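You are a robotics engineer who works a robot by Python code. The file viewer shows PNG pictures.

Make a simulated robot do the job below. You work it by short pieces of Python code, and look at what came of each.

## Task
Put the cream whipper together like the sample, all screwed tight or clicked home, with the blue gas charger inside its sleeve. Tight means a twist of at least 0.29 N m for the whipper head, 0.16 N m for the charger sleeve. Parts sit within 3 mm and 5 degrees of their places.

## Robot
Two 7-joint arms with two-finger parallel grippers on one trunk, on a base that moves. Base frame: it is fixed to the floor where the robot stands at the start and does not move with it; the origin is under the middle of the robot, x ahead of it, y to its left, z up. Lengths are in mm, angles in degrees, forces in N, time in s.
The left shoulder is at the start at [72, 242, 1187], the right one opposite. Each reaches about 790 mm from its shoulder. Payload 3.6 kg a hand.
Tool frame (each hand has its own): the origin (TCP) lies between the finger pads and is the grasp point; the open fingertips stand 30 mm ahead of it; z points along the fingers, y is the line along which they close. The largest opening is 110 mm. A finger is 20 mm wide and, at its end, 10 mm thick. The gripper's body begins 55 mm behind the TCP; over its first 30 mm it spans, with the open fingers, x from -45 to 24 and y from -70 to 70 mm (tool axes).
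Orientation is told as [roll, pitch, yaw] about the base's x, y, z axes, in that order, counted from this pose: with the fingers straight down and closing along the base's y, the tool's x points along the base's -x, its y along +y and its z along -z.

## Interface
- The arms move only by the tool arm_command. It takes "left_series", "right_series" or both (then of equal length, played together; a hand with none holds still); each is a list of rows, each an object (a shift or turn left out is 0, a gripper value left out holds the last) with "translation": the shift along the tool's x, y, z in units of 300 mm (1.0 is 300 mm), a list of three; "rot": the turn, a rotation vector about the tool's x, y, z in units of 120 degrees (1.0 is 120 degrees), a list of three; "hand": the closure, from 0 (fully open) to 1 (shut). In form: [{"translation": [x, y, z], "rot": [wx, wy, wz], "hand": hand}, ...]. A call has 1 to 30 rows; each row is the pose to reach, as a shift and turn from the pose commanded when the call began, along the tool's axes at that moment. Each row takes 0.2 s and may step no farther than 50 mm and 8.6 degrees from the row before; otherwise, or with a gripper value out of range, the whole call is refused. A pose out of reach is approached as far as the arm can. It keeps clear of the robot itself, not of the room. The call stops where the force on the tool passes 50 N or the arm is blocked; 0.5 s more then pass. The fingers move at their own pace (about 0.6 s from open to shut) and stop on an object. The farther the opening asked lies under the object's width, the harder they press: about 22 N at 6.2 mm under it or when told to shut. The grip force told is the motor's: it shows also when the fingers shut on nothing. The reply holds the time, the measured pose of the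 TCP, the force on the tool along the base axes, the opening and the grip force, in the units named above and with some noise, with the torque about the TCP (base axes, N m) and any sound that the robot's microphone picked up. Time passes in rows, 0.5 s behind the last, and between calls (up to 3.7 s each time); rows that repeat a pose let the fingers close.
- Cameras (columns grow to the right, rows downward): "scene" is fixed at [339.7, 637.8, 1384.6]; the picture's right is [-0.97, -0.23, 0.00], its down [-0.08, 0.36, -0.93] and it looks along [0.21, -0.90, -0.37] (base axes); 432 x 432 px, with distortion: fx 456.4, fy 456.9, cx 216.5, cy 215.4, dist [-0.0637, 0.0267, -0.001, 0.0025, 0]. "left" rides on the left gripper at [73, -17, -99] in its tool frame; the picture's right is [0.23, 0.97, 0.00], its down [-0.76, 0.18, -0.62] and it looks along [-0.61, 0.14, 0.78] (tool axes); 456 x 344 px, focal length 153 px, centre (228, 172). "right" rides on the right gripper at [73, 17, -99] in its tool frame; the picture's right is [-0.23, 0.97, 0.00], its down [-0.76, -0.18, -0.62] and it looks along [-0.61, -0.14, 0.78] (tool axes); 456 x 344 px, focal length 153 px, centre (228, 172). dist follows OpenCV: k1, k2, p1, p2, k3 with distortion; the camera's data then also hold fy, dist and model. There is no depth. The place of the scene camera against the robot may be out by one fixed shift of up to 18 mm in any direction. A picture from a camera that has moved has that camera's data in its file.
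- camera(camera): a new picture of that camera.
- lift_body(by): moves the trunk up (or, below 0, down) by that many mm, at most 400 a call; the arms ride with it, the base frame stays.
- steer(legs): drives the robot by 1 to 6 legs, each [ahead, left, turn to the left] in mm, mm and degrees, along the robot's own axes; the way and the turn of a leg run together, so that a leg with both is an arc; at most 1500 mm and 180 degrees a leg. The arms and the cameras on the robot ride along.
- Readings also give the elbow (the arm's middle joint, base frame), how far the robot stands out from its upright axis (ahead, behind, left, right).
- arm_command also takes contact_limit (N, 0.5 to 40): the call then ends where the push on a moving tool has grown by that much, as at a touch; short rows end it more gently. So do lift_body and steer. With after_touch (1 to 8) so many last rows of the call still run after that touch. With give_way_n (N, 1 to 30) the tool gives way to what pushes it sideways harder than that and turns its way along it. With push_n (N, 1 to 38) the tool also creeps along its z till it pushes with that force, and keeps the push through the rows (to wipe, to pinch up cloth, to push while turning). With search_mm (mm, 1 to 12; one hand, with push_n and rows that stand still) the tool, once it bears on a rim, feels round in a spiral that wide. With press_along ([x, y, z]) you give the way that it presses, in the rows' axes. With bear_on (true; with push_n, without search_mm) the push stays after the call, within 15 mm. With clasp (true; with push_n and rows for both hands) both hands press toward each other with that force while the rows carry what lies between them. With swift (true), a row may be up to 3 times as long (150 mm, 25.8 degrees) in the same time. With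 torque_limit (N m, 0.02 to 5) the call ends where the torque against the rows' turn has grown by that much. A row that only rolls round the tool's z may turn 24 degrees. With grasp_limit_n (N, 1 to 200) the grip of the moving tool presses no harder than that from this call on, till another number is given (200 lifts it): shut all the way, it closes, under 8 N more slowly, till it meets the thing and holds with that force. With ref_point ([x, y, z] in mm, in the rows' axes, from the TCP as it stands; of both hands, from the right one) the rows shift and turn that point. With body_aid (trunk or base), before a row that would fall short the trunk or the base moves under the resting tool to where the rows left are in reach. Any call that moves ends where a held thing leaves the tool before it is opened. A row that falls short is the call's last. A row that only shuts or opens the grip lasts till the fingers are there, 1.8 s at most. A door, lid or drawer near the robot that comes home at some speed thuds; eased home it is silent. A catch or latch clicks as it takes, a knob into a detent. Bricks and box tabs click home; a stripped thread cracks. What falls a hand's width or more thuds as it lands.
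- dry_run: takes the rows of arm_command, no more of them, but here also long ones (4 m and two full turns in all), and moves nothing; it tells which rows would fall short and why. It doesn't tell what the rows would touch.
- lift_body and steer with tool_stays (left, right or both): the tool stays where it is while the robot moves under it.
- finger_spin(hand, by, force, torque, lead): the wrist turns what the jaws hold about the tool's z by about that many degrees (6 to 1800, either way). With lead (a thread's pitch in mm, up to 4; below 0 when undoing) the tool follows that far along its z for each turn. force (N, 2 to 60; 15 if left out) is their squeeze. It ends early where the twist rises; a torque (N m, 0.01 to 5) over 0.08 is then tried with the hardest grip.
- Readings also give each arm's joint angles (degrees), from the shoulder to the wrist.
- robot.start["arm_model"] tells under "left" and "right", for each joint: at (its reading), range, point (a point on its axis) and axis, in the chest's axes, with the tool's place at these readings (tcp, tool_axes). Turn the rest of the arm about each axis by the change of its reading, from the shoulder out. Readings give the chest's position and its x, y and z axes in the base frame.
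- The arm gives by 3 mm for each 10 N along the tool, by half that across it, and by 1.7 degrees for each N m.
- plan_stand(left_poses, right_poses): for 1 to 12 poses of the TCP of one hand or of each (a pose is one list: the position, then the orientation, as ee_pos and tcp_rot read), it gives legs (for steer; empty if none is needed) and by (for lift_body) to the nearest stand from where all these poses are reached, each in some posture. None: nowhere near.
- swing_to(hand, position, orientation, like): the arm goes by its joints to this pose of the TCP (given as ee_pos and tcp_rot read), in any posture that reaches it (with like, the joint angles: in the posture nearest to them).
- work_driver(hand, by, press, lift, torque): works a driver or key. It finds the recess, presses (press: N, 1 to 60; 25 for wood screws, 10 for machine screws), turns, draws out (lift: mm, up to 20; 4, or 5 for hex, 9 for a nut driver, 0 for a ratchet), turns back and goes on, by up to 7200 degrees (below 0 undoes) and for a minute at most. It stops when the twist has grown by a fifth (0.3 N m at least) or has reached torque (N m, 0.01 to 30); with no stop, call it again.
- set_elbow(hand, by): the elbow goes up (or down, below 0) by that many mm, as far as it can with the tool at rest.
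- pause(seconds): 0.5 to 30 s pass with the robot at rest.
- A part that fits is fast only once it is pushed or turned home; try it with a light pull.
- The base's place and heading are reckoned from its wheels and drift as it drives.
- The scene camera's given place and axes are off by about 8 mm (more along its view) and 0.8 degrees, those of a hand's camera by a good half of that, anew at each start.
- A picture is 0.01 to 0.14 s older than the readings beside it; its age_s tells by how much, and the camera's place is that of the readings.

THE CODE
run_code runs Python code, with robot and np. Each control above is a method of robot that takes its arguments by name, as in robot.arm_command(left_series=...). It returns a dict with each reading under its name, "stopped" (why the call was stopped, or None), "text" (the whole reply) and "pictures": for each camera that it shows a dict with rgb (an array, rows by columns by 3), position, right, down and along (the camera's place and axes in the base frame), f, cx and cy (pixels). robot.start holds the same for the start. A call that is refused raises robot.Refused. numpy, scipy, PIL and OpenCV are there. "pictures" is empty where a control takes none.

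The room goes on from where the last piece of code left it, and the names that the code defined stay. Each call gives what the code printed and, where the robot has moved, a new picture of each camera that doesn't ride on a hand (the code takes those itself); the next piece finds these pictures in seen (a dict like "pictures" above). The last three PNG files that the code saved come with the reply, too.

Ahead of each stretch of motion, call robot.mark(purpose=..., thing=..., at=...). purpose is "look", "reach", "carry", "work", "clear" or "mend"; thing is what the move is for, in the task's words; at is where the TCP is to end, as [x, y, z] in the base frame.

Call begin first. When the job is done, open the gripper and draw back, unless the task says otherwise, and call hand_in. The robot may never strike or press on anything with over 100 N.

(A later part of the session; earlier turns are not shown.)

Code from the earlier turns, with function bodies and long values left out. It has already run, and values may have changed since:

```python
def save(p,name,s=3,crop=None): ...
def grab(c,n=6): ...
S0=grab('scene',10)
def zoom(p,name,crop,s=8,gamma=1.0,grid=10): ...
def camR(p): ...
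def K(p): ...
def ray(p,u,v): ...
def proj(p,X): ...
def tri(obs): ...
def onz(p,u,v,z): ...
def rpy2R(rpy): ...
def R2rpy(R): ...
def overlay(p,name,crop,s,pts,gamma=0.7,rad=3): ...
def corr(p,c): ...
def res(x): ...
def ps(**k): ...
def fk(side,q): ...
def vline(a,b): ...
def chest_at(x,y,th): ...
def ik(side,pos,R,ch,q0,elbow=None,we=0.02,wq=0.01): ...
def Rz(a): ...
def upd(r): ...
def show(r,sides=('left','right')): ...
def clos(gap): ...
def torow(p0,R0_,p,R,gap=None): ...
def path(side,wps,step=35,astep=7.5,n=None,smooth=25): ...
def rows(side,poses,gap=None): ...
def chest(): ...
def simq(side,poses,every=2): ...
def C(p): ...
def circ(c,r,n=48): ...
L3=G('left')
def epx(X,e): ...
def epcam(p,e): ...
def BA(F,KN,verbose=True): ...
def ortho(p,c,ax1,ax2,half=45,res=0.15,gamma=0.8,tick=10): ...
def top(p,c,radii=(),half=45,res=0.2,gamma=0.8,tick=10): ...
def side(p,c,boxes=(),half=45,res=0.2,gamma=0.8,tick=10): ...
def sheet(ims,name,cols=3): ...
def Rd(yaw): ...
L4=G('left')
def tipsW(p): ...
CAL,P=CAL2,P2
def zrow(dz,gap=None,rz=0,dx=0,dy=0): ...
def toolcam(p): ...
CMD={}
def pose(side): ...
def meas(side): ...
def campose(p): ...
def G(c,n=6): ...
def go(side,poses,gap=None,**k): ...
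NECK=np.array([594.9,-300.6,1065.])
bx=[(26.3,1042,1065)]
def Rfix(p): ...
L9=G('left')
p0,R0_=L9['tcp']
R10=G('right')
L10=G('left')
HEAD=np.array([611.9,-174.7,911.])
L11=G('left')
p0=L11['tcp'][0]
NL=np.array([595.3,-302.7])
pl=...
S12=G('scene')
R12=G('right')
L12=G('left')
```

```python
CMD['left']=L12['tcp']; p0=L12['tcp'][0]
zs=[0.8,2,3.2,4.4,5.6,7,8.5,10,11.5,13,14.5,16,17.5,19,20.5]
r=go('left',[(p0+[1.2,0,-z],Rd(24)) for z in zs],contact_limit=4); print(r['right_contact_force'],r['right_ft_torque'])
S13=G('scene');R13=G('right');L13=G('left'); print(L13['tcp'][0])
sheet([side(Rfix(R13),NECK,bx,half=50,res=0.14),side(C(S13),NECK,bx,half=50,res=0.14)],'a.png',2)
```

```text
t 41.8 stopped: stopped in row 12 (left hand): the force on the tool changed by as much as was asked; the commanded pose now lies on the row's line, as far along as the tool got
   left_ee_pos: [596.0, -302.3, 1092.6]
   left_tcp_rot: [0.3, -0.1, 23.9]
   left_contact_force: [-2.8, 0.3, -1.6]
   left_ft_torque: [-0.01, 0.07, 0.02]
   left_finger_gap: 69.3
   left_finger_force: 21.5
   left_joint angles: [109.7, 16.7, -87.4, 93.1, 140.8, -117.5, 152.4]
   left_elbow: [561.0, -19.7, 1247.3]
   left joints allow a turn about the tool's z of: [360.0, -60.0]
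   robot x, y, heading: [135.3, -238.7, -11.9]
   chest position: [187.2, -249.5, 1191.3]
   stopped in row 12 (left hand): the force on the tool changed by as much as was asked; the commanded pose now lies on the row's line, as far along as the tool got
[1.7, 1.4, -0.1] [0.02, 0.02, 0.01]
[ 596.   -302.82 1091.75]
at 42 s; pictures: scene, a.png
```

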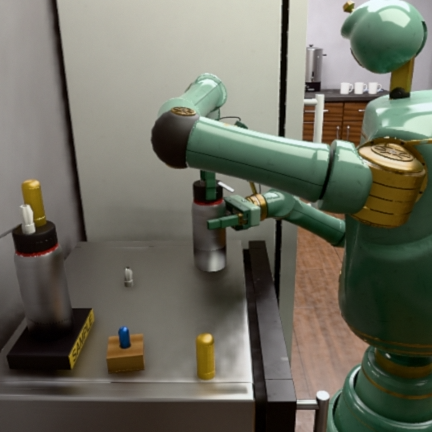

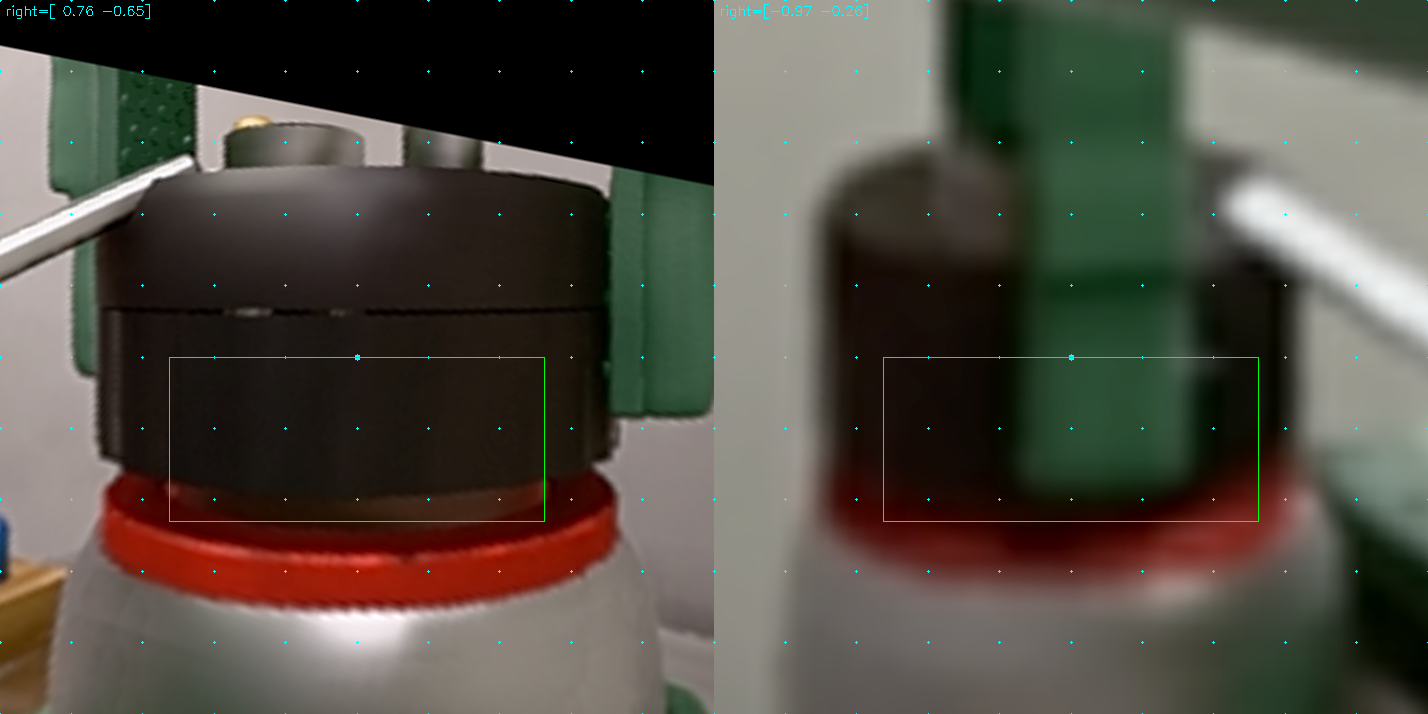

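```python
robot.mark(purpose='work',thing='whipper head',at=[595.5,-302.6,1085])
def twist(total,step,dx=0,dy=0,dz=0,**k):
    n=int(np.ceil(abs(total)/step)); R0_=meas('left')[1]; d=R0_.T@[dx,dy,0]
    rs=[zrow(dz*(i+1)/n,rz=total*(i+1)/n,dx=d[0],dy=d[1]) for i in range(n)]
    r=upd(robot.arm_command(left_series=rs,**k)); CMD.pop('left',None); show(r,('left',)); print('right',r['right_contact_force'],r['right_ft_torque']); return r
r=twist(170,13,dx=-0.5,push_n=5,torque_limit=0.25)
S14=G('scene');R14=G('right');L14=G('left'); print(L14['tcp'][0])
sheet([side(Rfix(R14),NECK,bx,half=50,res=0.14),top(toolcam(L14),[0,0,-4.4],(33.5,),half=50,res=0.14,gamma=0.6)],'a.png',2)
```

```text
t 45.1 stopped: None
   left_ee_pos: [594.8, -302.6, 1090.9]
   left_tcp_rot: [0.1, 0.0, -146.2]
   left_contact_force: [-1.4, -2.4, 3.2]
   left_ft_torque: [-0.2, -0.05, 0.03]
   left_finger_gap: 69.3
   left_finger_force: 22.0
   left_joint angles: [89.6, 11.6, -61.6, 93.5, 151.8, -158.9, 13.1]
   left_elbow: [563.9, -46.8, 1153.5]
   left joints allow a turn about the tool's z of: [190.0, -230.0]
   robot x, y, heading: [135.3, -238.7, -11.9]
   chest position: [186.9, -249.5, 1191.4]
right [1.0, 0.4, 0.4] [0.02, 0.04, -0.03]
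[ 594.29 -302.6  1091.03]
at 45 s; pictures: scene, a.png
```

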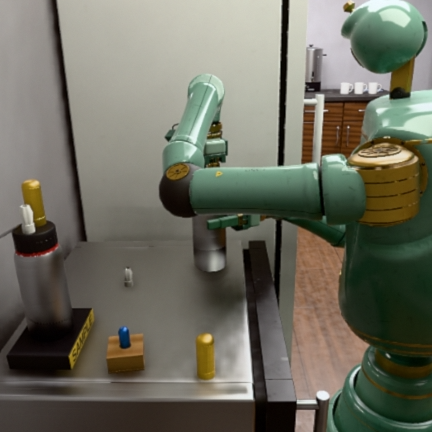

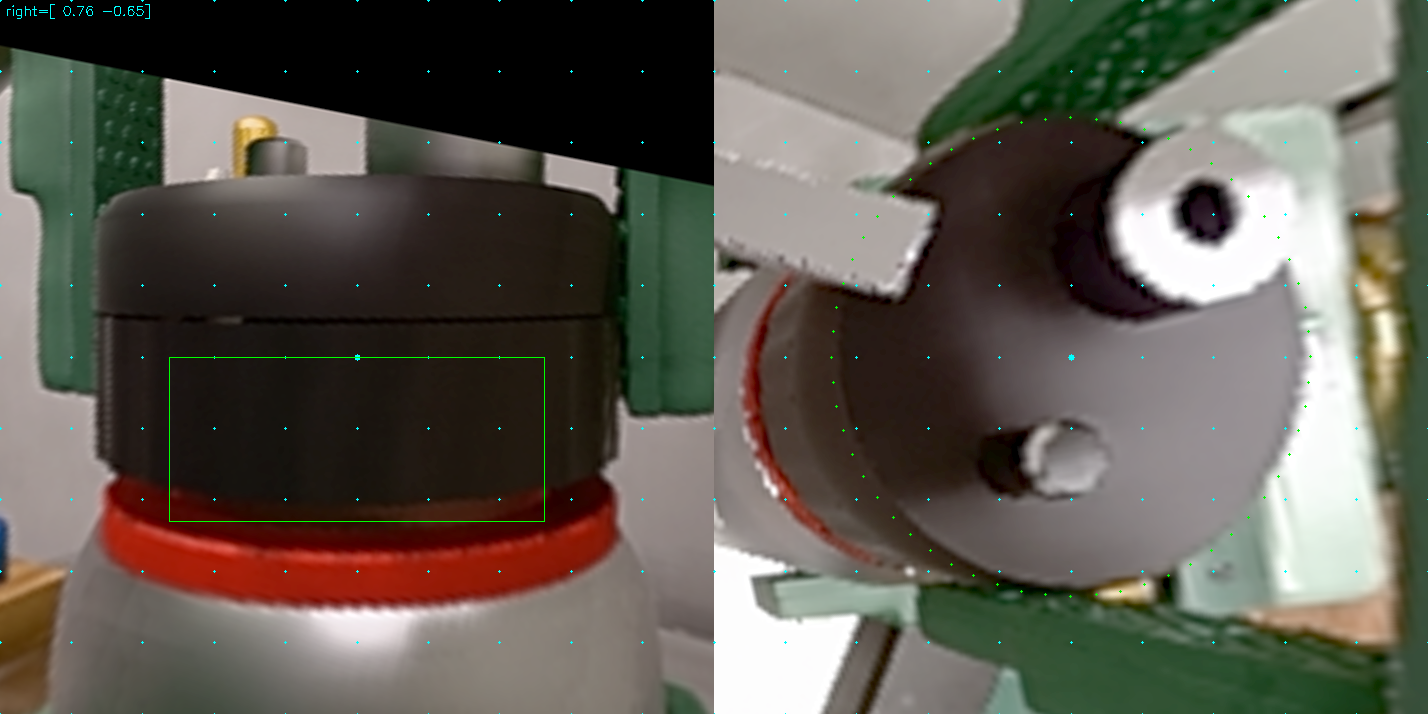

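```python
r=twist(170,17,push_n=5,torque_limit=0.25)
S15=G('scene');R15=G('right');L15=G('left'); print(L15['tcp'][0])
sheet([side(Rfix(R15),NECK,bx,half=50,res=0.14),top(toolcam(L15),[0,0,-4.4],(33.5,),half=50,res=0.14,gamma=0.6)],'a.png',2)
```

```text
t 47.6 stopped: None
   left_ee_pos: [596.4, -302.7, 1089.9]
   left_tcp_rot: [0.2, 0.1, 43.7]
   left_contact_force: [-1.7, 0.4, 3.4]
   left_ft_torque: [0.02, 0.0, 0.03]
   left_finger_gap: 69.3
   left_finger_force: 22.1
   left_joint angles: [88.3, 10.8, -60.1, 93.2, 156.1, -165.0, -151.7]
   left_elbow: [564.6, -46.8, 1147.7]
   left joints allow a turn about the tool's z of: [20.0, -360.0]
   robot x, y, heading: [135.3, -238.7, -11.9]
   chest position: [186.8, -249.5, 1191.4]
right [0.1, 1.2, -0.4] [-0.04, 0.0, 0.0]
[ 596.09 -303.64 1090.03]
at 48 s; pictures: scene, a.png
```

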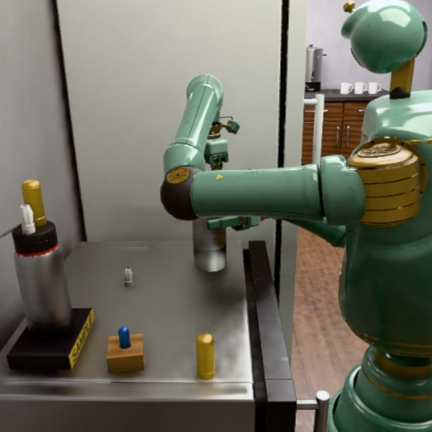

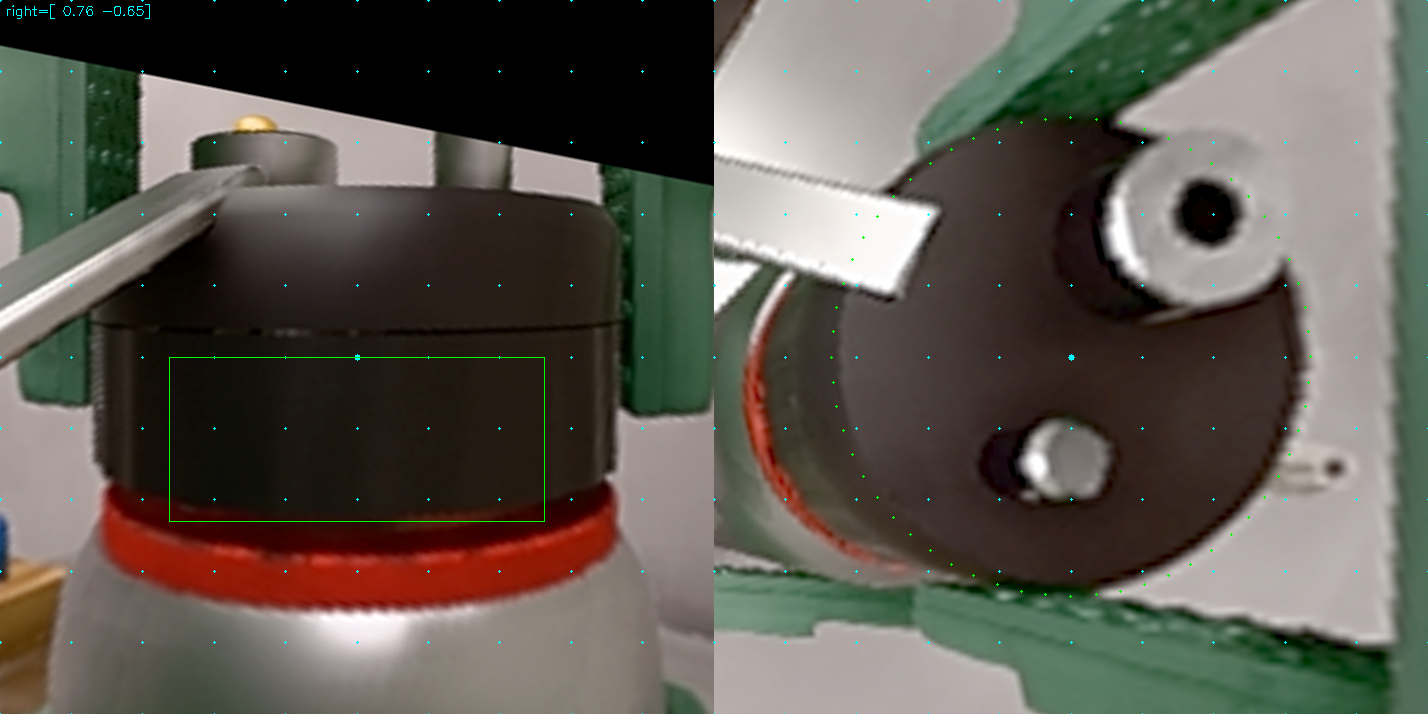

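```python
def regrip_rows(b,lift=36,gap=86,dz=0):
    rs=[zrow(0,gap),zrow(-lift/2,rz=-5),zrow(-lift,rz=-13)]
    n=int(np.ceil((b-13-18)/23.5))
    rs+=[zrow(-lift,rz=-13-(b-31)*(i+1)/n) for i in range(n)]
    rs+=[zrow(-lift*.55,rz=-b+10),zrow(-lift*.15+dz,rz=-b+3),zrow(dz,78,rz=-b),zrow(dz,0,rz=-b)]
    return rs
rs=regrip_rows(340,dz=-1)
print(len(rs),robot.dry_run(left_series=rs)['text'])
r=upd(robot.arm_command(left_series=rs)); show(r,('left',)); print('right',r['right_contact_force'],r['right_ft_torque'])
S16=G('scene');R16=G('right');L16=G('left'); print(L16['tcp'][0])
sheet([side(Rfix(R16),NECK,bx,half=50,res=0.14),top(toolcam(L16),[0,0,-4.4],(33.5,),half=50,res=0.14,gamma=0.6)],'a.png',2)
```

```text
21 every row is in reach
t 53.6 stopped: None
   left_ee_pos: [596.7, -300.1, 1088.6]
   left_tcp_rot: [0.3, 0.0, 24.1]
   left_contact_force: [2.1, -2.1, 1.7]
   left_ft_torque: [0.01, 0.05, -0.03]
   left_finger_gap: 69.0
   left_finger_force: 22.4
   left_joint angles: [133.0, 11.6, -117.9, 93.4, 149.6, -85.3, 128.0]
   left_elbow: [518.1, -32.6, 1354.4]
   left joints allow a turn about the tool's z of: [360.0, -60.0]
   robot x, y, heading: [135.3, -238.7, -11.9]
   chest position: [187.3, -249.7, 1191.3]
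right [-1.9, 2.1, 0.0] [-0.08, -0.02, 0.01]
[ 596.12 -301.32 1088.31]
at 54 s; pictures: scene, a.png
```

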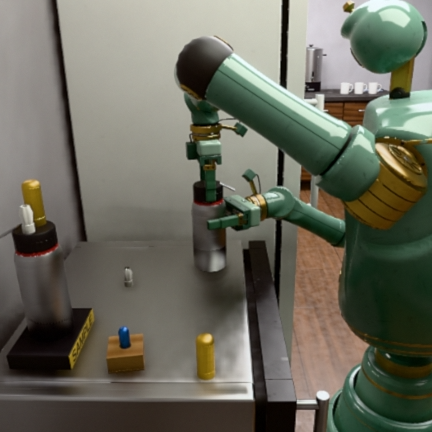

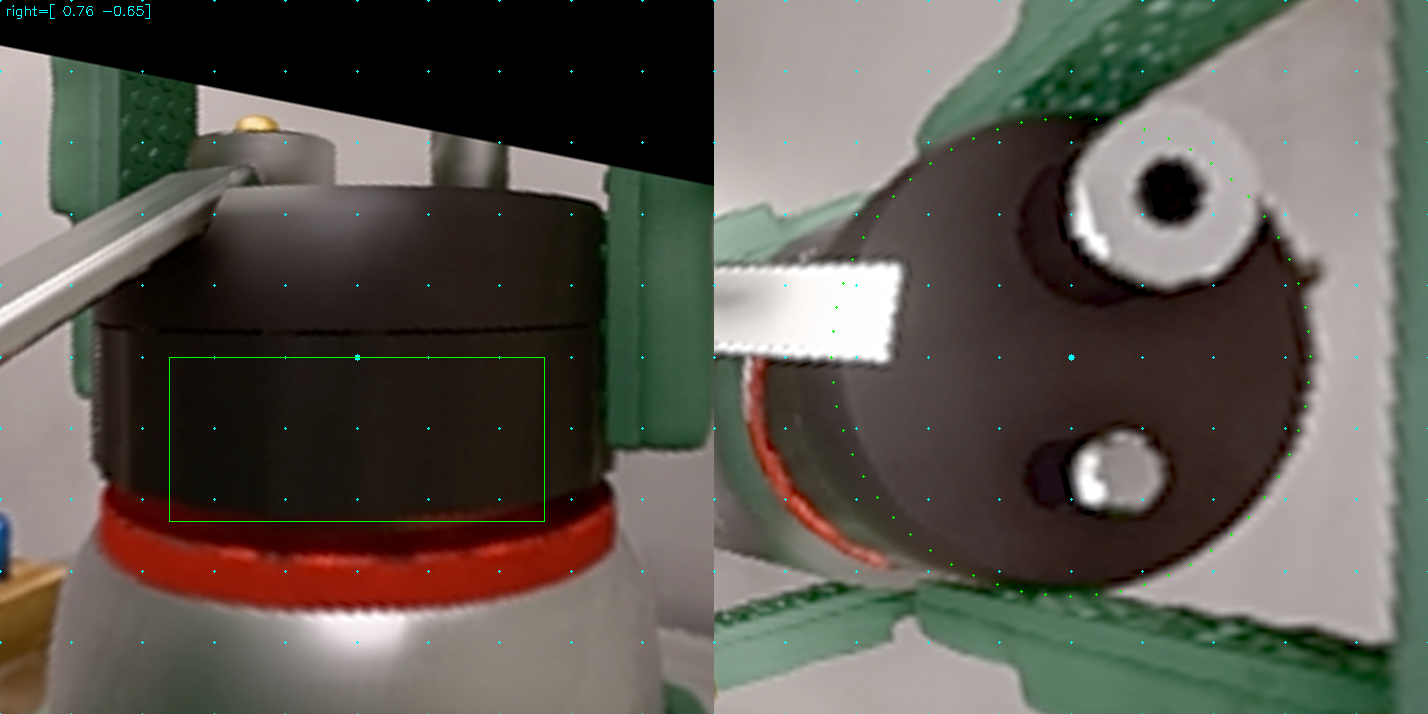

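```python
r=twist(350,15,push_n=5,torque_limit=0.25)
S17=G('scene');R17=G('right');L17=G('left'); print(L17['tcp'][0])
sheet([side(Rfix(R17),NECK,bx,half=50,res=0.14),top(toolcam(L17),[0,0,-4.4],(33.5,),half=50,res=0.14,gamma=0.6)],'a.png',2)
```

```text
t 58.9 stopped: None
   left_ee_pos: [595.5, -301.9, 1086.6]
   left_tcp_rot: [0.2, -0.2, 34.2]
   left_contact_force: [2.0, -3.7, 3.5]
   left_ft_torque: [-0.05, 0.01, 0.03]
   left_finger_gap: 69.0
   left_finger_force: 21.9
   left_joint angles: [87.8, 11.0, -60.2, 93.8, 155.5, -165.0, -161.0]
   left_elbow: [565.7, -47.3, 1146.0]
   left joints allow a turn about the tool's z of: [10.0, -360.0]
   robot x, y, heading: [135.3, -238.8, -11.9]
   chest position: [187.2, -249.7, 1191.4]
right [-1.0, 2.4, -0.5] [-0.03, 0.0, -0.03]
[ 595.93 -301.45 1086.6 ]
at 59 s; pictures: scene, a.png
```

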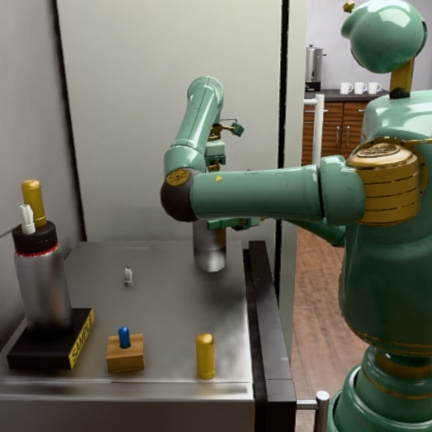

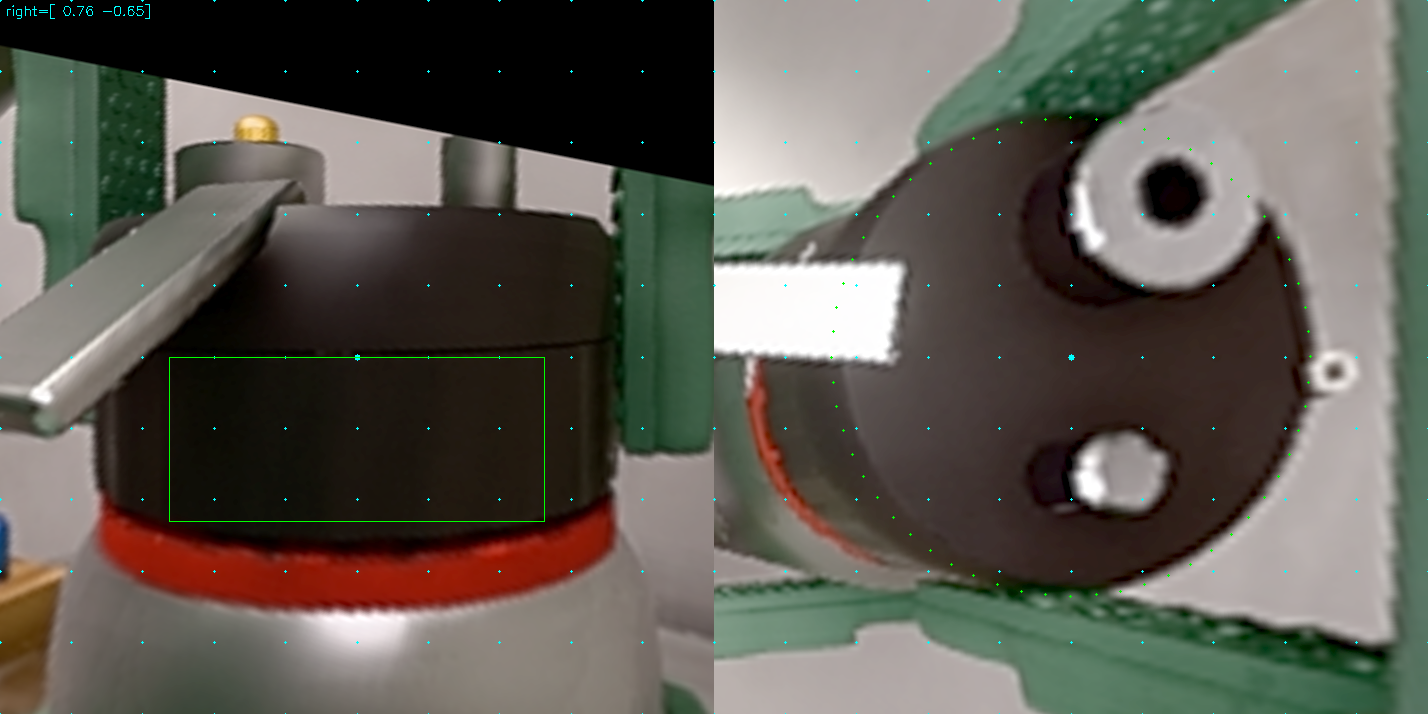

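```python
rs=regrip_rows(350,dz=0)
r=upd(robot.arm_command(left_series=rs)); show(r,('left',)); print('right',r['right_contact_force'],r['right_ft_torque'])
if not r['stopped'] and 67<r['left_finger_gap']<71:
    f=np.array(r['left_contact_force'])-np.array(r['right_contact_force'])
    r=twist(345,11.5,dx=f[0]*0.08,dy=f[1]*0.08,push_n=5,torque_limit=0.2)
S18=G('scene');R18=G('right');L18=G('left'); print(L18['tcp'][0])
sheet([side(Rfix(R18),NECK,bx,half=50,res=0.14),top(toolcam(L18),[0,0,-4.4],(33.5,),half=50,res=0.14,gamma=0.6)],'a.png',2)
```

```text
t 65.2 stopped: None
   left_ee_pos: [596.4, -302.5, 1085.3]
   left_tcp_rot: [0.3, -0.2, 24.1]
   left_contact_force: [2.7, -2.9, -0.7]
   left_ft_torque: [0.0, -0.04, -0.01]
   left_finger_gap: 69.7
   left_finger_force: 21.8
   left_joint angles: [133.1, 11.4, -118.8, 93.8, 149.1, -84.1, 127.7]
   left_elbow: [516.7, -35.0, 1353.3]
   left joints allow a turn about the tool's z of: [360.0, -60.0]
   robot x, y, heading: [135.3, -238.7, -11.9]
   chest position: [186.2, -249.6, 1191.8]
right [-2.1, 2.0, 0.7] [-0.01, 0.02, 0.03]
t 71.7 stopped: None
   left_ee_pos: [597.0, -302.2, 1081.9]
   left_tcp_rot: [0.1, -0.4, 39.1]
   left_contact_force: [-2.3, -1.0, 5.5]
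   left_ft_torque: [0.03, -0.13, 0.05]
   left_finger_gap: 69.7
   left_finger_force: 22.2
   left_joint angles: [87.1, 10.9, -60.1, 93.7, 154.6, -164.9, -156.6]
   left_elbow: [562.6, -48.6, 1143.6]
   left joints allow a turn about the tool's z of: [10.0, -360.0]
   robot x, y, heading: [135.3, -238.7, -11.9]
   chest position: [185.1, -249.7, 1190.9]
right [2.2, 1.2, 0.3] [0.07, 0.12, 0.04]
[ 596.08 -302.71 1082.15]
at 72 s; pictures: scene, a.png
```

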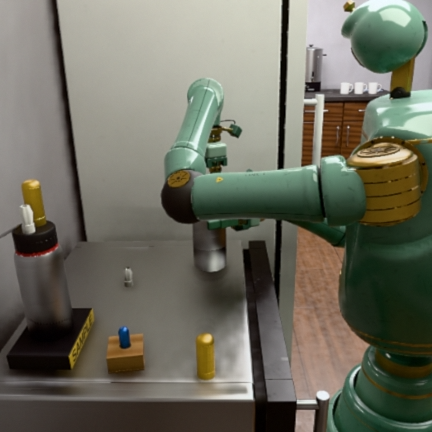

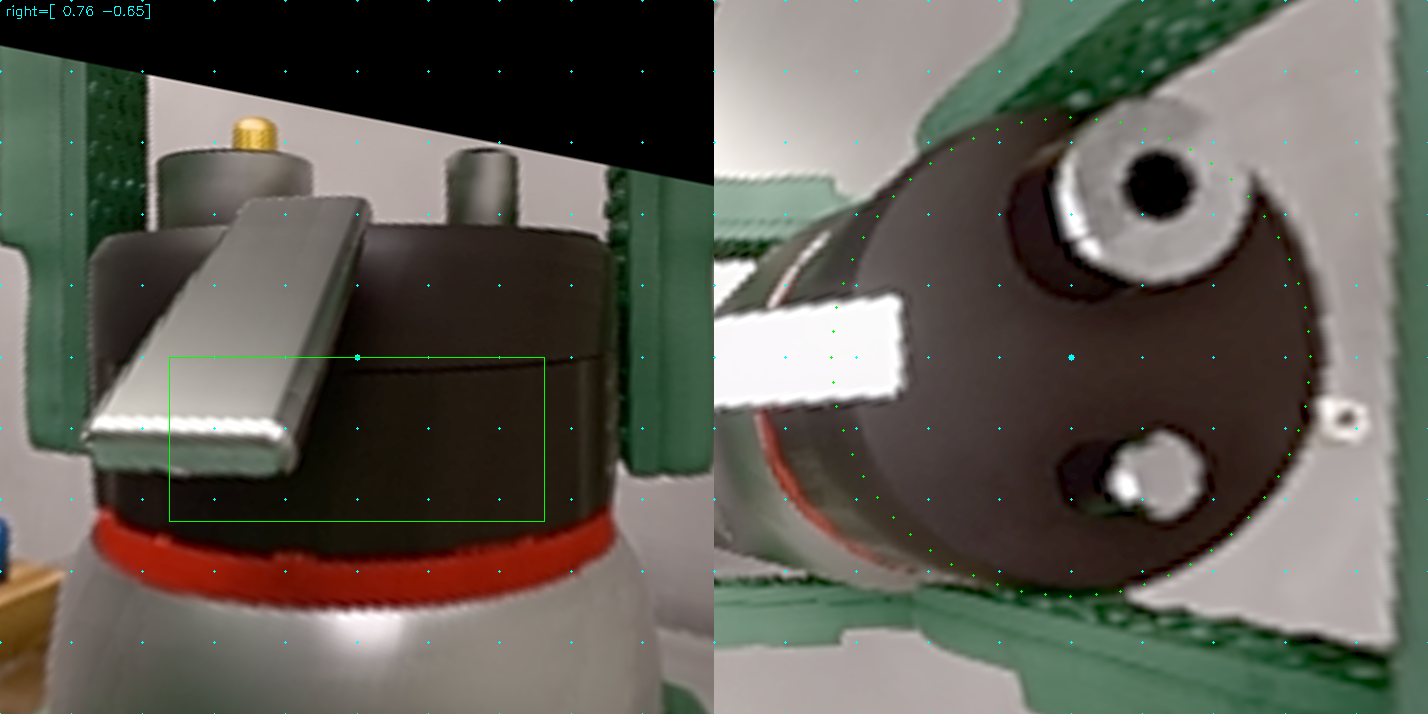

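```python
rs=regrip_rows(345,dz=-3.5)
r=upd(robot.arm_command(left_series=rs)); show(r,('left',)); print('right',r['right_contact_force'],r['right_ft_torque'])
if not r['stopped'] and 67<r['left_finger_gap']<71:
    f=np.array(r['left_contact_force'])-np.array(r['right_contact_force'])
    r=twist(150,5,dx=f[0]*0.08,dy=f[1]*0.08,push_n=4,torque_limit=0.33)
S19=G('scene');R19=G('right');L19=G('left'); print(L19['tcp'][0])
sheet([side(Rfix(R19),NECK,bx,half=50,res=0.14),top(toolcam(L19),[0,0,-4.4],(33.5,),half=50,res=0.14,gamma=0.6)],'a.png',2)
```

```text
t 77.7 stopped: None
   left_ee_pos: [595.3, -301.6, 1083.3]
   left_tcp_rot: [0.3, -0.1, 24.2]
   left_contact_force: [1.6, -1.3, 2.2]
   left_ft_torque: [0.02, -0.06, 0.02]
   left_finger_gap: 69.4
   left_finger_force: 21.8
   left_joint angles: [132.7, 11.6, -118.3, 93.7, 148.8, -84.5, 128.1]
   left_elbow: [519.1, -35.0, 1354.5]
   left joints allow a turn about the tool's z of: [360.0, -60.0]
   robot x, y, heading: [135.3, -238.7, -11.9]
   chest position: [185.6, -250.0, 1190.6]
right [-1.4, 2.0, -0.3] [0.07, 0.05, -0.07]
t 80.5 stopped: stopped in row 11 (left hand): the torque grew by the amount asked; the commanded pose is now the measured one
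   left_ee_pos: [596.5, -304.2, 1083.4]
   left_tcp_rot: [0.3, 0.1, -24.0]
   left_contact_force: [-0.5, -0.8, 1.0]
   left_ft_torque: [0.07, -0.03, -0.37]
   left_finger_gap: 69.4
   left_finger_force: 21.9
   left_joint angles: [123.9, 14.9, -107.0, 93.5, 143.3, -95.7, 89.4]
   left_elbow: [539.2, -23.1, 1313.9]
   left joints allow a turn about the tool's z of: [310.0, -110.0]
   robot x, y, heading: [135.3, -238.7, -11.9]
   chest position: [185.3, -249.9, 1190.6]
   stopped in row 11 (left hand): the torque grew by the amount asked; the commanded pose is now the measured one
right [0.9, -0.5, -0.4] [0.07, -0.02, 0.36]
[ 595.82 -303.75 1084.18]
at 80 s; pictures: scene, a.png
```

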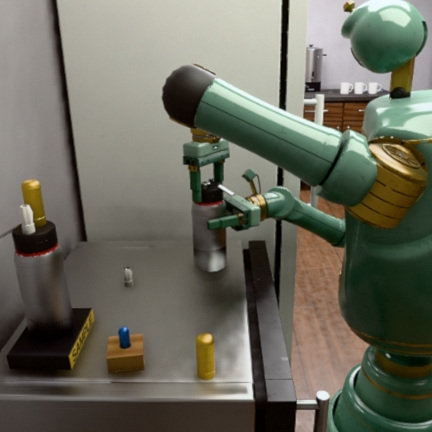

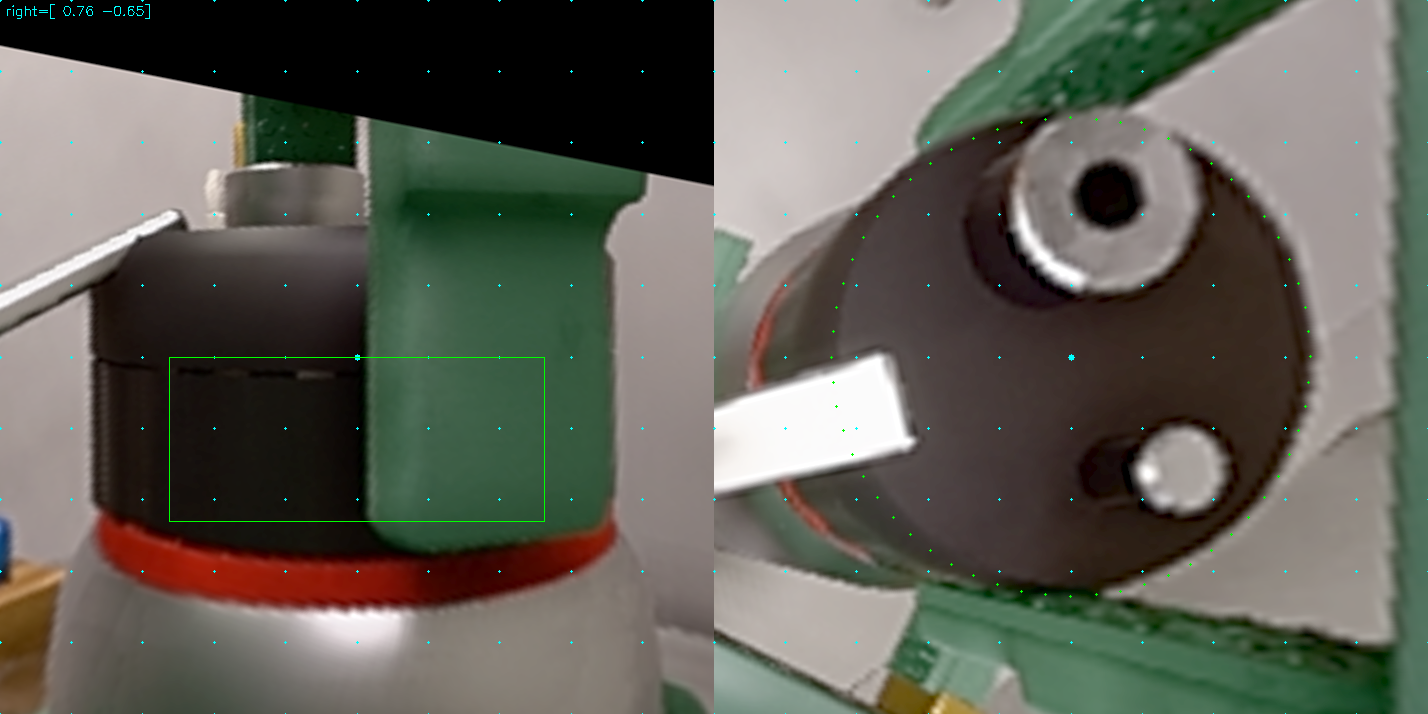

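```python
r=upd(robot.arm_command(left_series=[zrow(0,rz=1.5),zrow(0,rz=3)])); show(r,('left',)); print('right',r['right_contact_force'],r['right_ft_torque'],r['right_tcp_rot'])
R20=G('right');L20=G('left'); print(L20['tcp'][0],R2rpy(L20['tcp'][1]))
sheet([side(Rfix(R20),NECK,bx,half=50,res=0.14),top(toolcam(L20),[0,0,-4.4],(33.5,),half=50,res=0.14,gamma=0.6)],'a.png',2)
```

```text
t 81.1 stopped: None
   left_ee_pos: [596.4, -304.6, 1083.4]
   left_tcp_rot: [0.4, 0.1, -25.7]
   left_contact_force: [2.4, -1.4, -0.2]
   left_ft_torque: [0.03, -0.28, 0.39]
   left_finger_gap: 69.4
   left_finger_force: 21.8
   left_joint angles: [123.6, 14.8, -106.6, 93.4, 143.2, -96.1, 88.1]
   left_elbow: [540.9, -22.0, 1312.6]
   left joints allow a turn about the tool's z of: [310.0, -110.0]
   robot x, y, heading: [135.3, -238.7, -11.9]
   chest position: [185.4, -249.7, 1190.6]
right [-1.2, 0.5, 1.3] [0.02, 0.07, -0.34] [-104.1, 89.7, 114.6]
[ 596.16 -304.02 1083.3 ] [  0.38   0.05 -25.65]
at 81 s; pictures: scene, a.png
```

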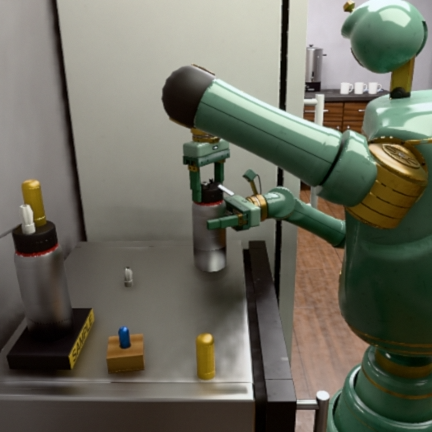

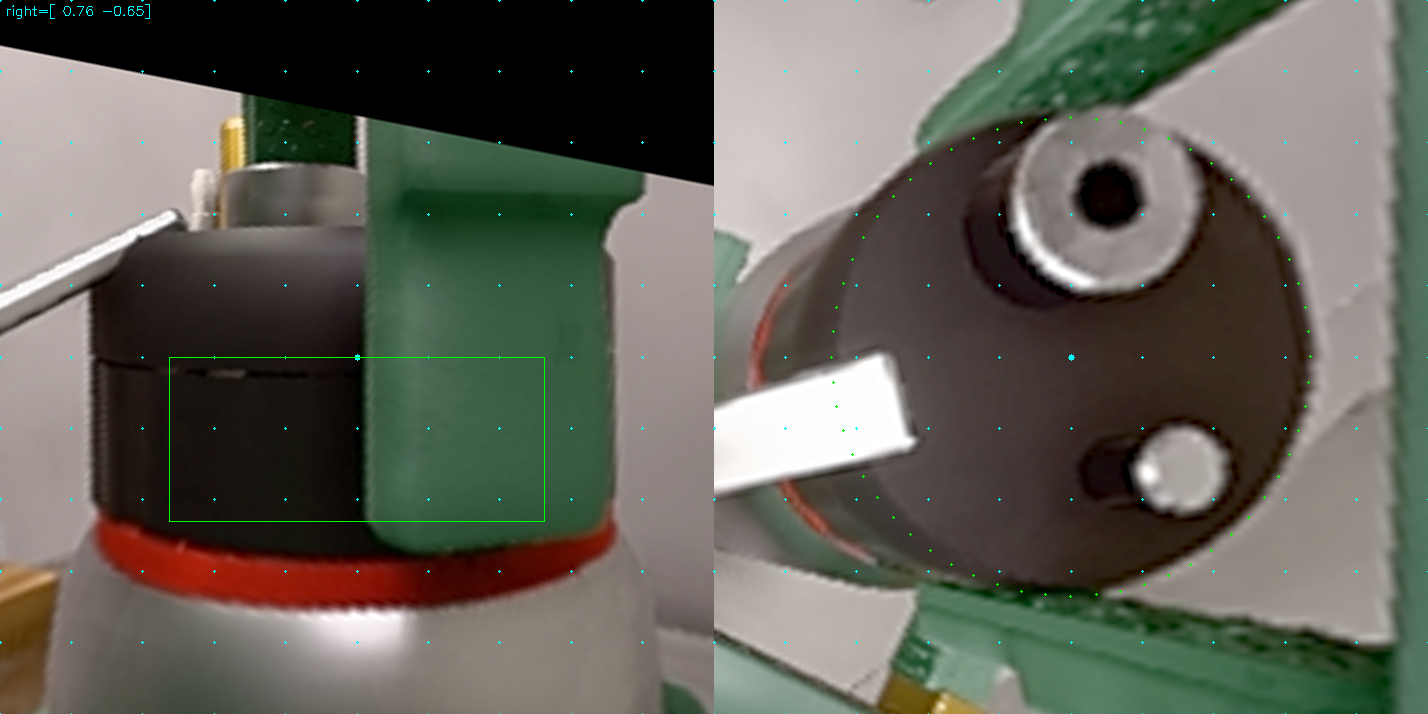

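```python
NOZ=np.array([751.2,-167.2,880.])
sheet([top(C(L4),NOZ+[0,0,43.4],(7,),half=20,res=0.1,tick=5),top(C(L4),NOZ+[0,0,32],(9,),half=20,res=0.1,tick=5),top(C(L4),NOZ+[0,0,12],(10,),half=20,res=0.1,tick=5),side(C(S0),NOZ+[0,0,22],half=30,res=0.15,tick=5),side(C(S0),P['samp_noz']-[0,0,22],half=30,res=0.15,tick=5),side(C(L3),P['samp_noz']-[0,0,22],half=30,res=0.15,tick=5)],'b.png')
p0,R0_=L20['tcp']; CMD['left']=(p0,R0_@Rz(0.65))
robot.mark(purpose='clear',thing='whipper head',at=[p0[0],p0[1],1135])
r=go('left',[(p0,R0_@Rz(-0.5))],86)
CMD['left']=meas('left'); p0=CMD['left'][0]
robot.mark(purpose='reach',thing='white nozzle',at=[NOZ[0],NOZ[1],917])
pl=path('left',[([p0[0],p0[1],1150],Rd(-28)),([NOZ[0]-25,NOZ[1]-20,1125],Rd(-50)),([NOZ[0],NOZ[1],1010],Rd(-68)),([NOZ[0],NOZ[1],965],Rd(-70))],step=36,smooth=28)
simq('left',pl,1)
if r['left_finger_gap']>80:
    r=go('left',pl,[86]*4+[44]*(len(pl)-4))
    S21=G('scene');R21=G('right');L21=G('left'); print(L21['tcp'][0])
    sheet([side(Rfix(R21),NECK,bx,half=50,res=0.14),side(C(L21),NOZ+[0,0,22],[(10,880,892),(7,892,923.4)],half=35,res=0.1,tick=5)],'a.png',2)
    zoom(L21,'c.png',(180,90,280,180),10,0.9)
```

```text
t 81.8 stopped: None
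   left_ee_pos: [596.6, -303.9, 1083.8]
   left_tcp_rot: [0.4, 0.1, -25.4]
   left_contact_force: [-0.8, -0.2, 0.3]
   left_ft_torque: [-0.01, 0.0, 0.0]
   left_finger_gap: 86.3
   left_finger_force: 0.1
   left_joint angles: [123.7, 15.0, -106.6, 93.5, 143.2, -96.1, 88.2]
   left_elbow: [540.9, -23.8, 1313.0]
   left joints allow a turn about the tool's z of: [310.0, -110.0]
   robot x, y, heading: [135.3, -238.7, -11.9]
   chest position: [185.2, -249.9, 1190.7]
[ 596.6 -303.9 1103. ] [ 125.37   14.77 -105.81   91.83  146.2   -98.47   87.27] 0.0 [ 536.91  -23.01 1321.9 ]
[ 598.79 -301.93 1134.52] [ 128.21   14.85 -104.59   89.37  150.97 -102.52   85.69] 0.0 [ 529.83  -21.23 1336.02]
[ 613.82 -288.4  1146.1 ] [ 128.15   16.71 -103.8    87.34  152.23 -105.86   80.95] 0.0 [ 530.27  -11.21 1335.15]
[ 639.08 -265.65 1141.81] [ 125.87   19.84 -103.14   85.46  150.76 -108.42   73.8 ] 0.0 [ 535.69    4.62 1322.84]
[ 664.76 -242.52 1136.85] [ 123.51   22.56 -102.25   82.78  149.28 -110.95   66.2 ] 0.0 [ 540.05   18.21 1310.18]
[ 690.45 -219.4  1131.9 ] [ 121.13   24.73 -101.14   79.24  147.84 -113.44   58.18] 0.0 [ 543.51   28.89 1297.83]
[ 714.85 -197.47 1124.94] [ 118.6    26.3   -99.8    75.19  146.1  -115.49   49.91] 0.0 [ 546.71   36.33 1285.24]
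[ 730.25 -184.02 1103.94] [ 114.95   27.54  -98.25   73.46  142.41 -115.02   42.11] 0.0 [ 550.98   41.77 1267.48]
[ 737.96 -177.79 1070.92] [ 110.34   28.58  -96.78   73.64  137.24 -112.49   34.81] 0.0 [ 555.18   46.17 1245.09]
[ 745.27 -171.94 1037.28] [ 105.75   29.22  -95.48   73.1   132.2  -109.78   27.11] 0.0 [ 557.99   48.79 1222.83]
[ 750.18 -168.01 1003.23] [ 101.39   29.46  -94.54   72.33  127.4  -106.68   20.14] 0.0 [ 559.48   49.66 1201.52]
[ 751.2  -167.2   977.22] [  98.41   29.39  -94.39   71.9   124.03 -103.87   17.4 ] 0.0 [ 559.87   49.2  1186.76]
[ 751.2 -167.2  965. ] [  97.03   29.29  -94.35   71.66  122.49 -102.54   16.18] 0.0 [ 559.88   48.66 1179.89]
t 84.8 stopped: None
   left_ee_pos: [751.2, -164.5, 963.5]
   left_tcp_rot: [0.0, -0.2, -70.0]
   left_contact_force: [0.5, 0.4, -0.2]
   left_ft_torque: [0.01, 0.02, 0.02]
   left_finger_gap: 44.6
   left_finger_force: 0.0
   left_joint angles: [96.0, 29.8, -92.9, 72.5, 121.5, -103.3, 17.1]
   left_elbow: [560.5, 54.5, 1178.1]
   left joints allow a turn about the tool's z of: [200.0, -180.0]
   robot x, y, heading: [135.3, -238.7, -11.9]
   chest position: [185.3, -249.8, 1190.7]
[ 749.98 -165.03  963.21]
at 85 s; pictures: scene, b.png, a.png, c.png
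```

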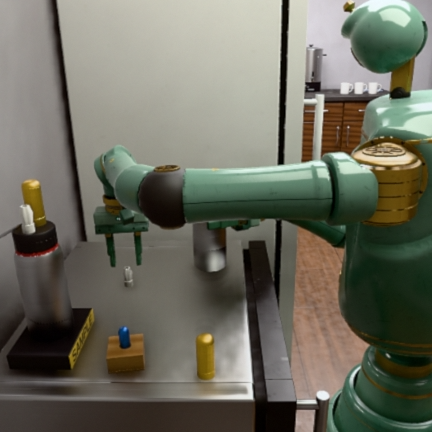

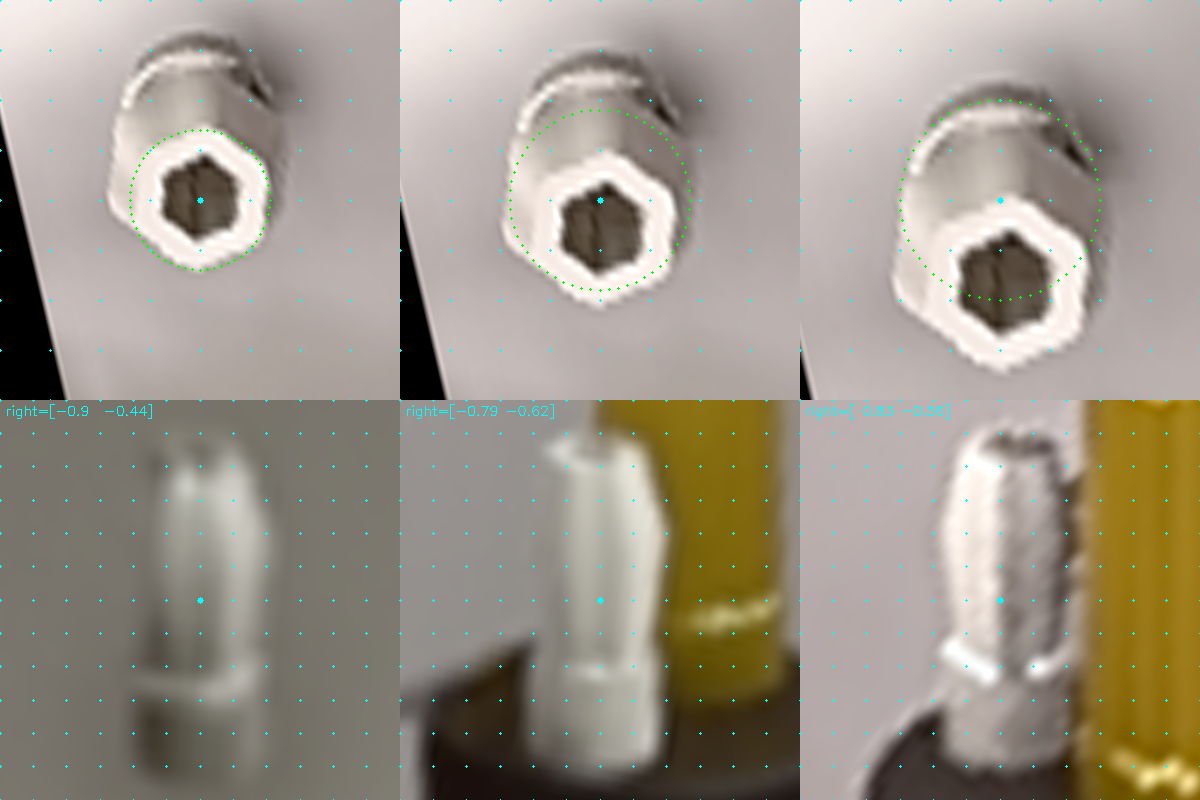

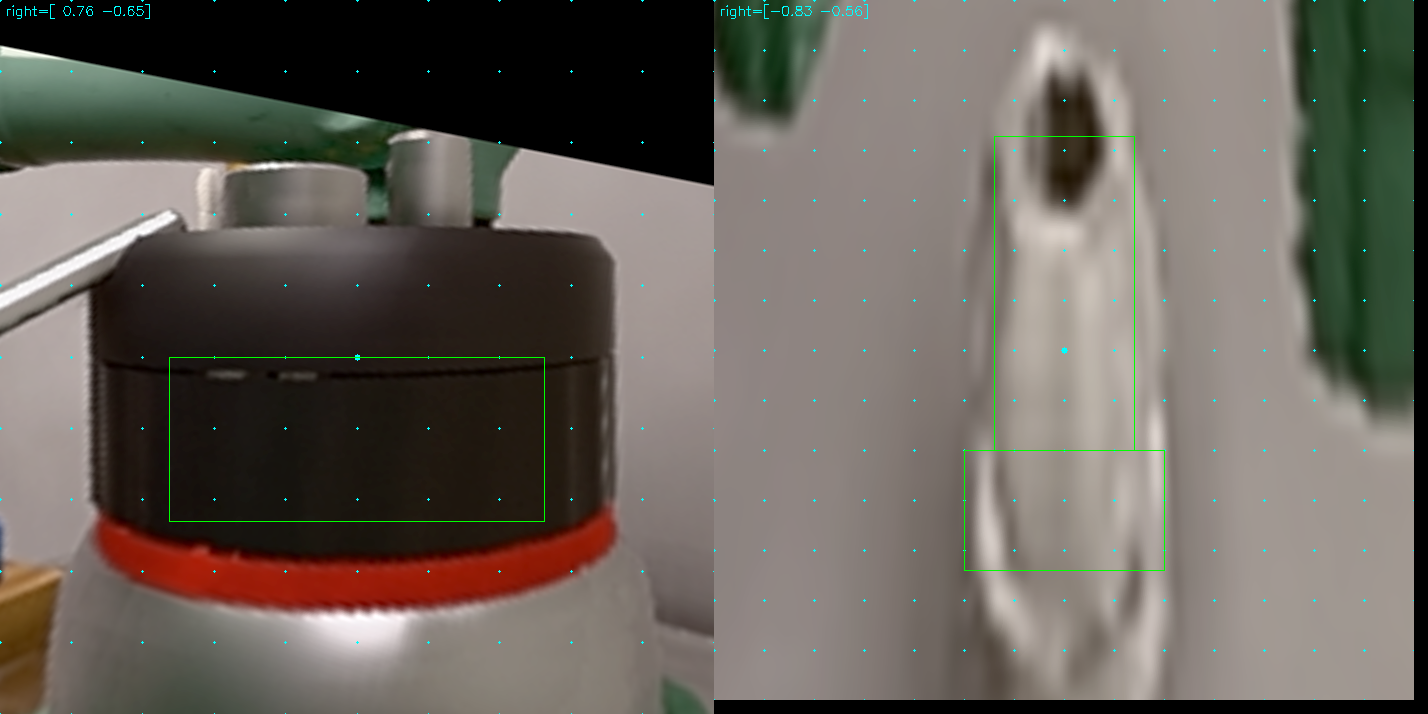

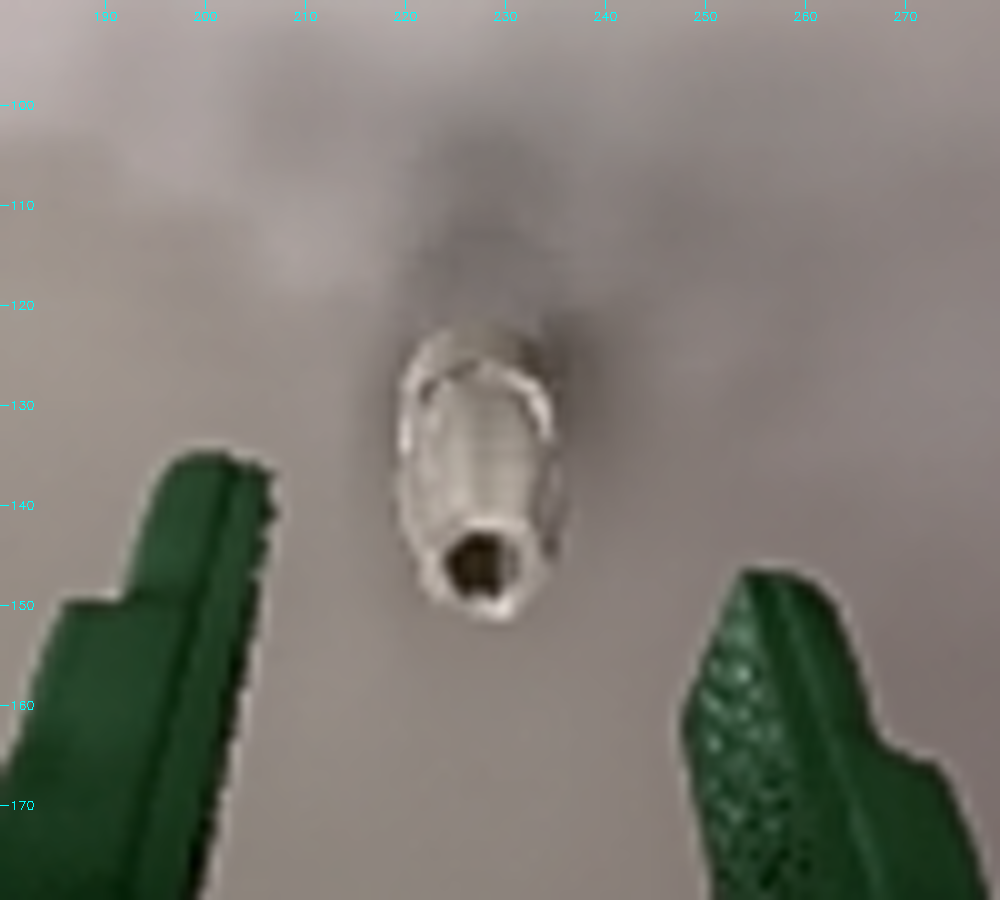

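```python
print(tri([(C(L21),227.9,146.2),(C(L4),170.8,35.7)]), onz(C(L21),227.9,146.2,923.4))
CMD['left']=L21['tcp']
pl=path('left',[([751.0,-167.3,917.5],Rd(-70))],n=4)
r=go('left',pl+[pl[-1]]*2,[44,40,34,28,22,0])
L22=G('left'); print(L22['tcp'][0]); z=L22['tcp'][0][2]
sheet([top(toolcam(L22),[0,0,923.4-z],(4,7),half=25,res=0.08,tick=5),top(toolcam(L22),[0,0,880-z],(9.5,),half=25,res=0.08,tick=5)],'a.png',2)
zoom(L22,'c.png',(180,110,280,200),10,0.9)
```

```text
(array([ 751.13, -167.04,  923.86]), [array([-0.1,  0. ]), array([0.1, 0.1])]) [ 751.32 -167.19  923.4 ]
t 87.4 stopped: None
   left_ee_pos: [752.0, -167.7, 919.6]
   left_tcp_rot: [-0.1, -0.1, -70.0]
   left_contact_force: [0.0, -2.0, 3.9]
   left_mean force: [-0.16, 0.13, 1.28]
   left_ft_torque: [-0.02, 0.0, -0.04]
   left_finger_gap: 19.4
   left_finger_force: 21.9
   left_joint angles: [91.1, 28.3, -92.6, 69.5, 116.4, -98.8, 13.8]
   left_elbow: [559.4, 46.4, 1150.2]
   left joints allow a turn about the tool's z of: [190.0, -180.0]
   robot x, y, heading: [135.3, -238.7, -11.9]
   chest position: [185.1, -249.9, 1190.7]
[ 752.07 -167.8   920.16]
at 87 s; pictures: scene, a.png, c.png
```

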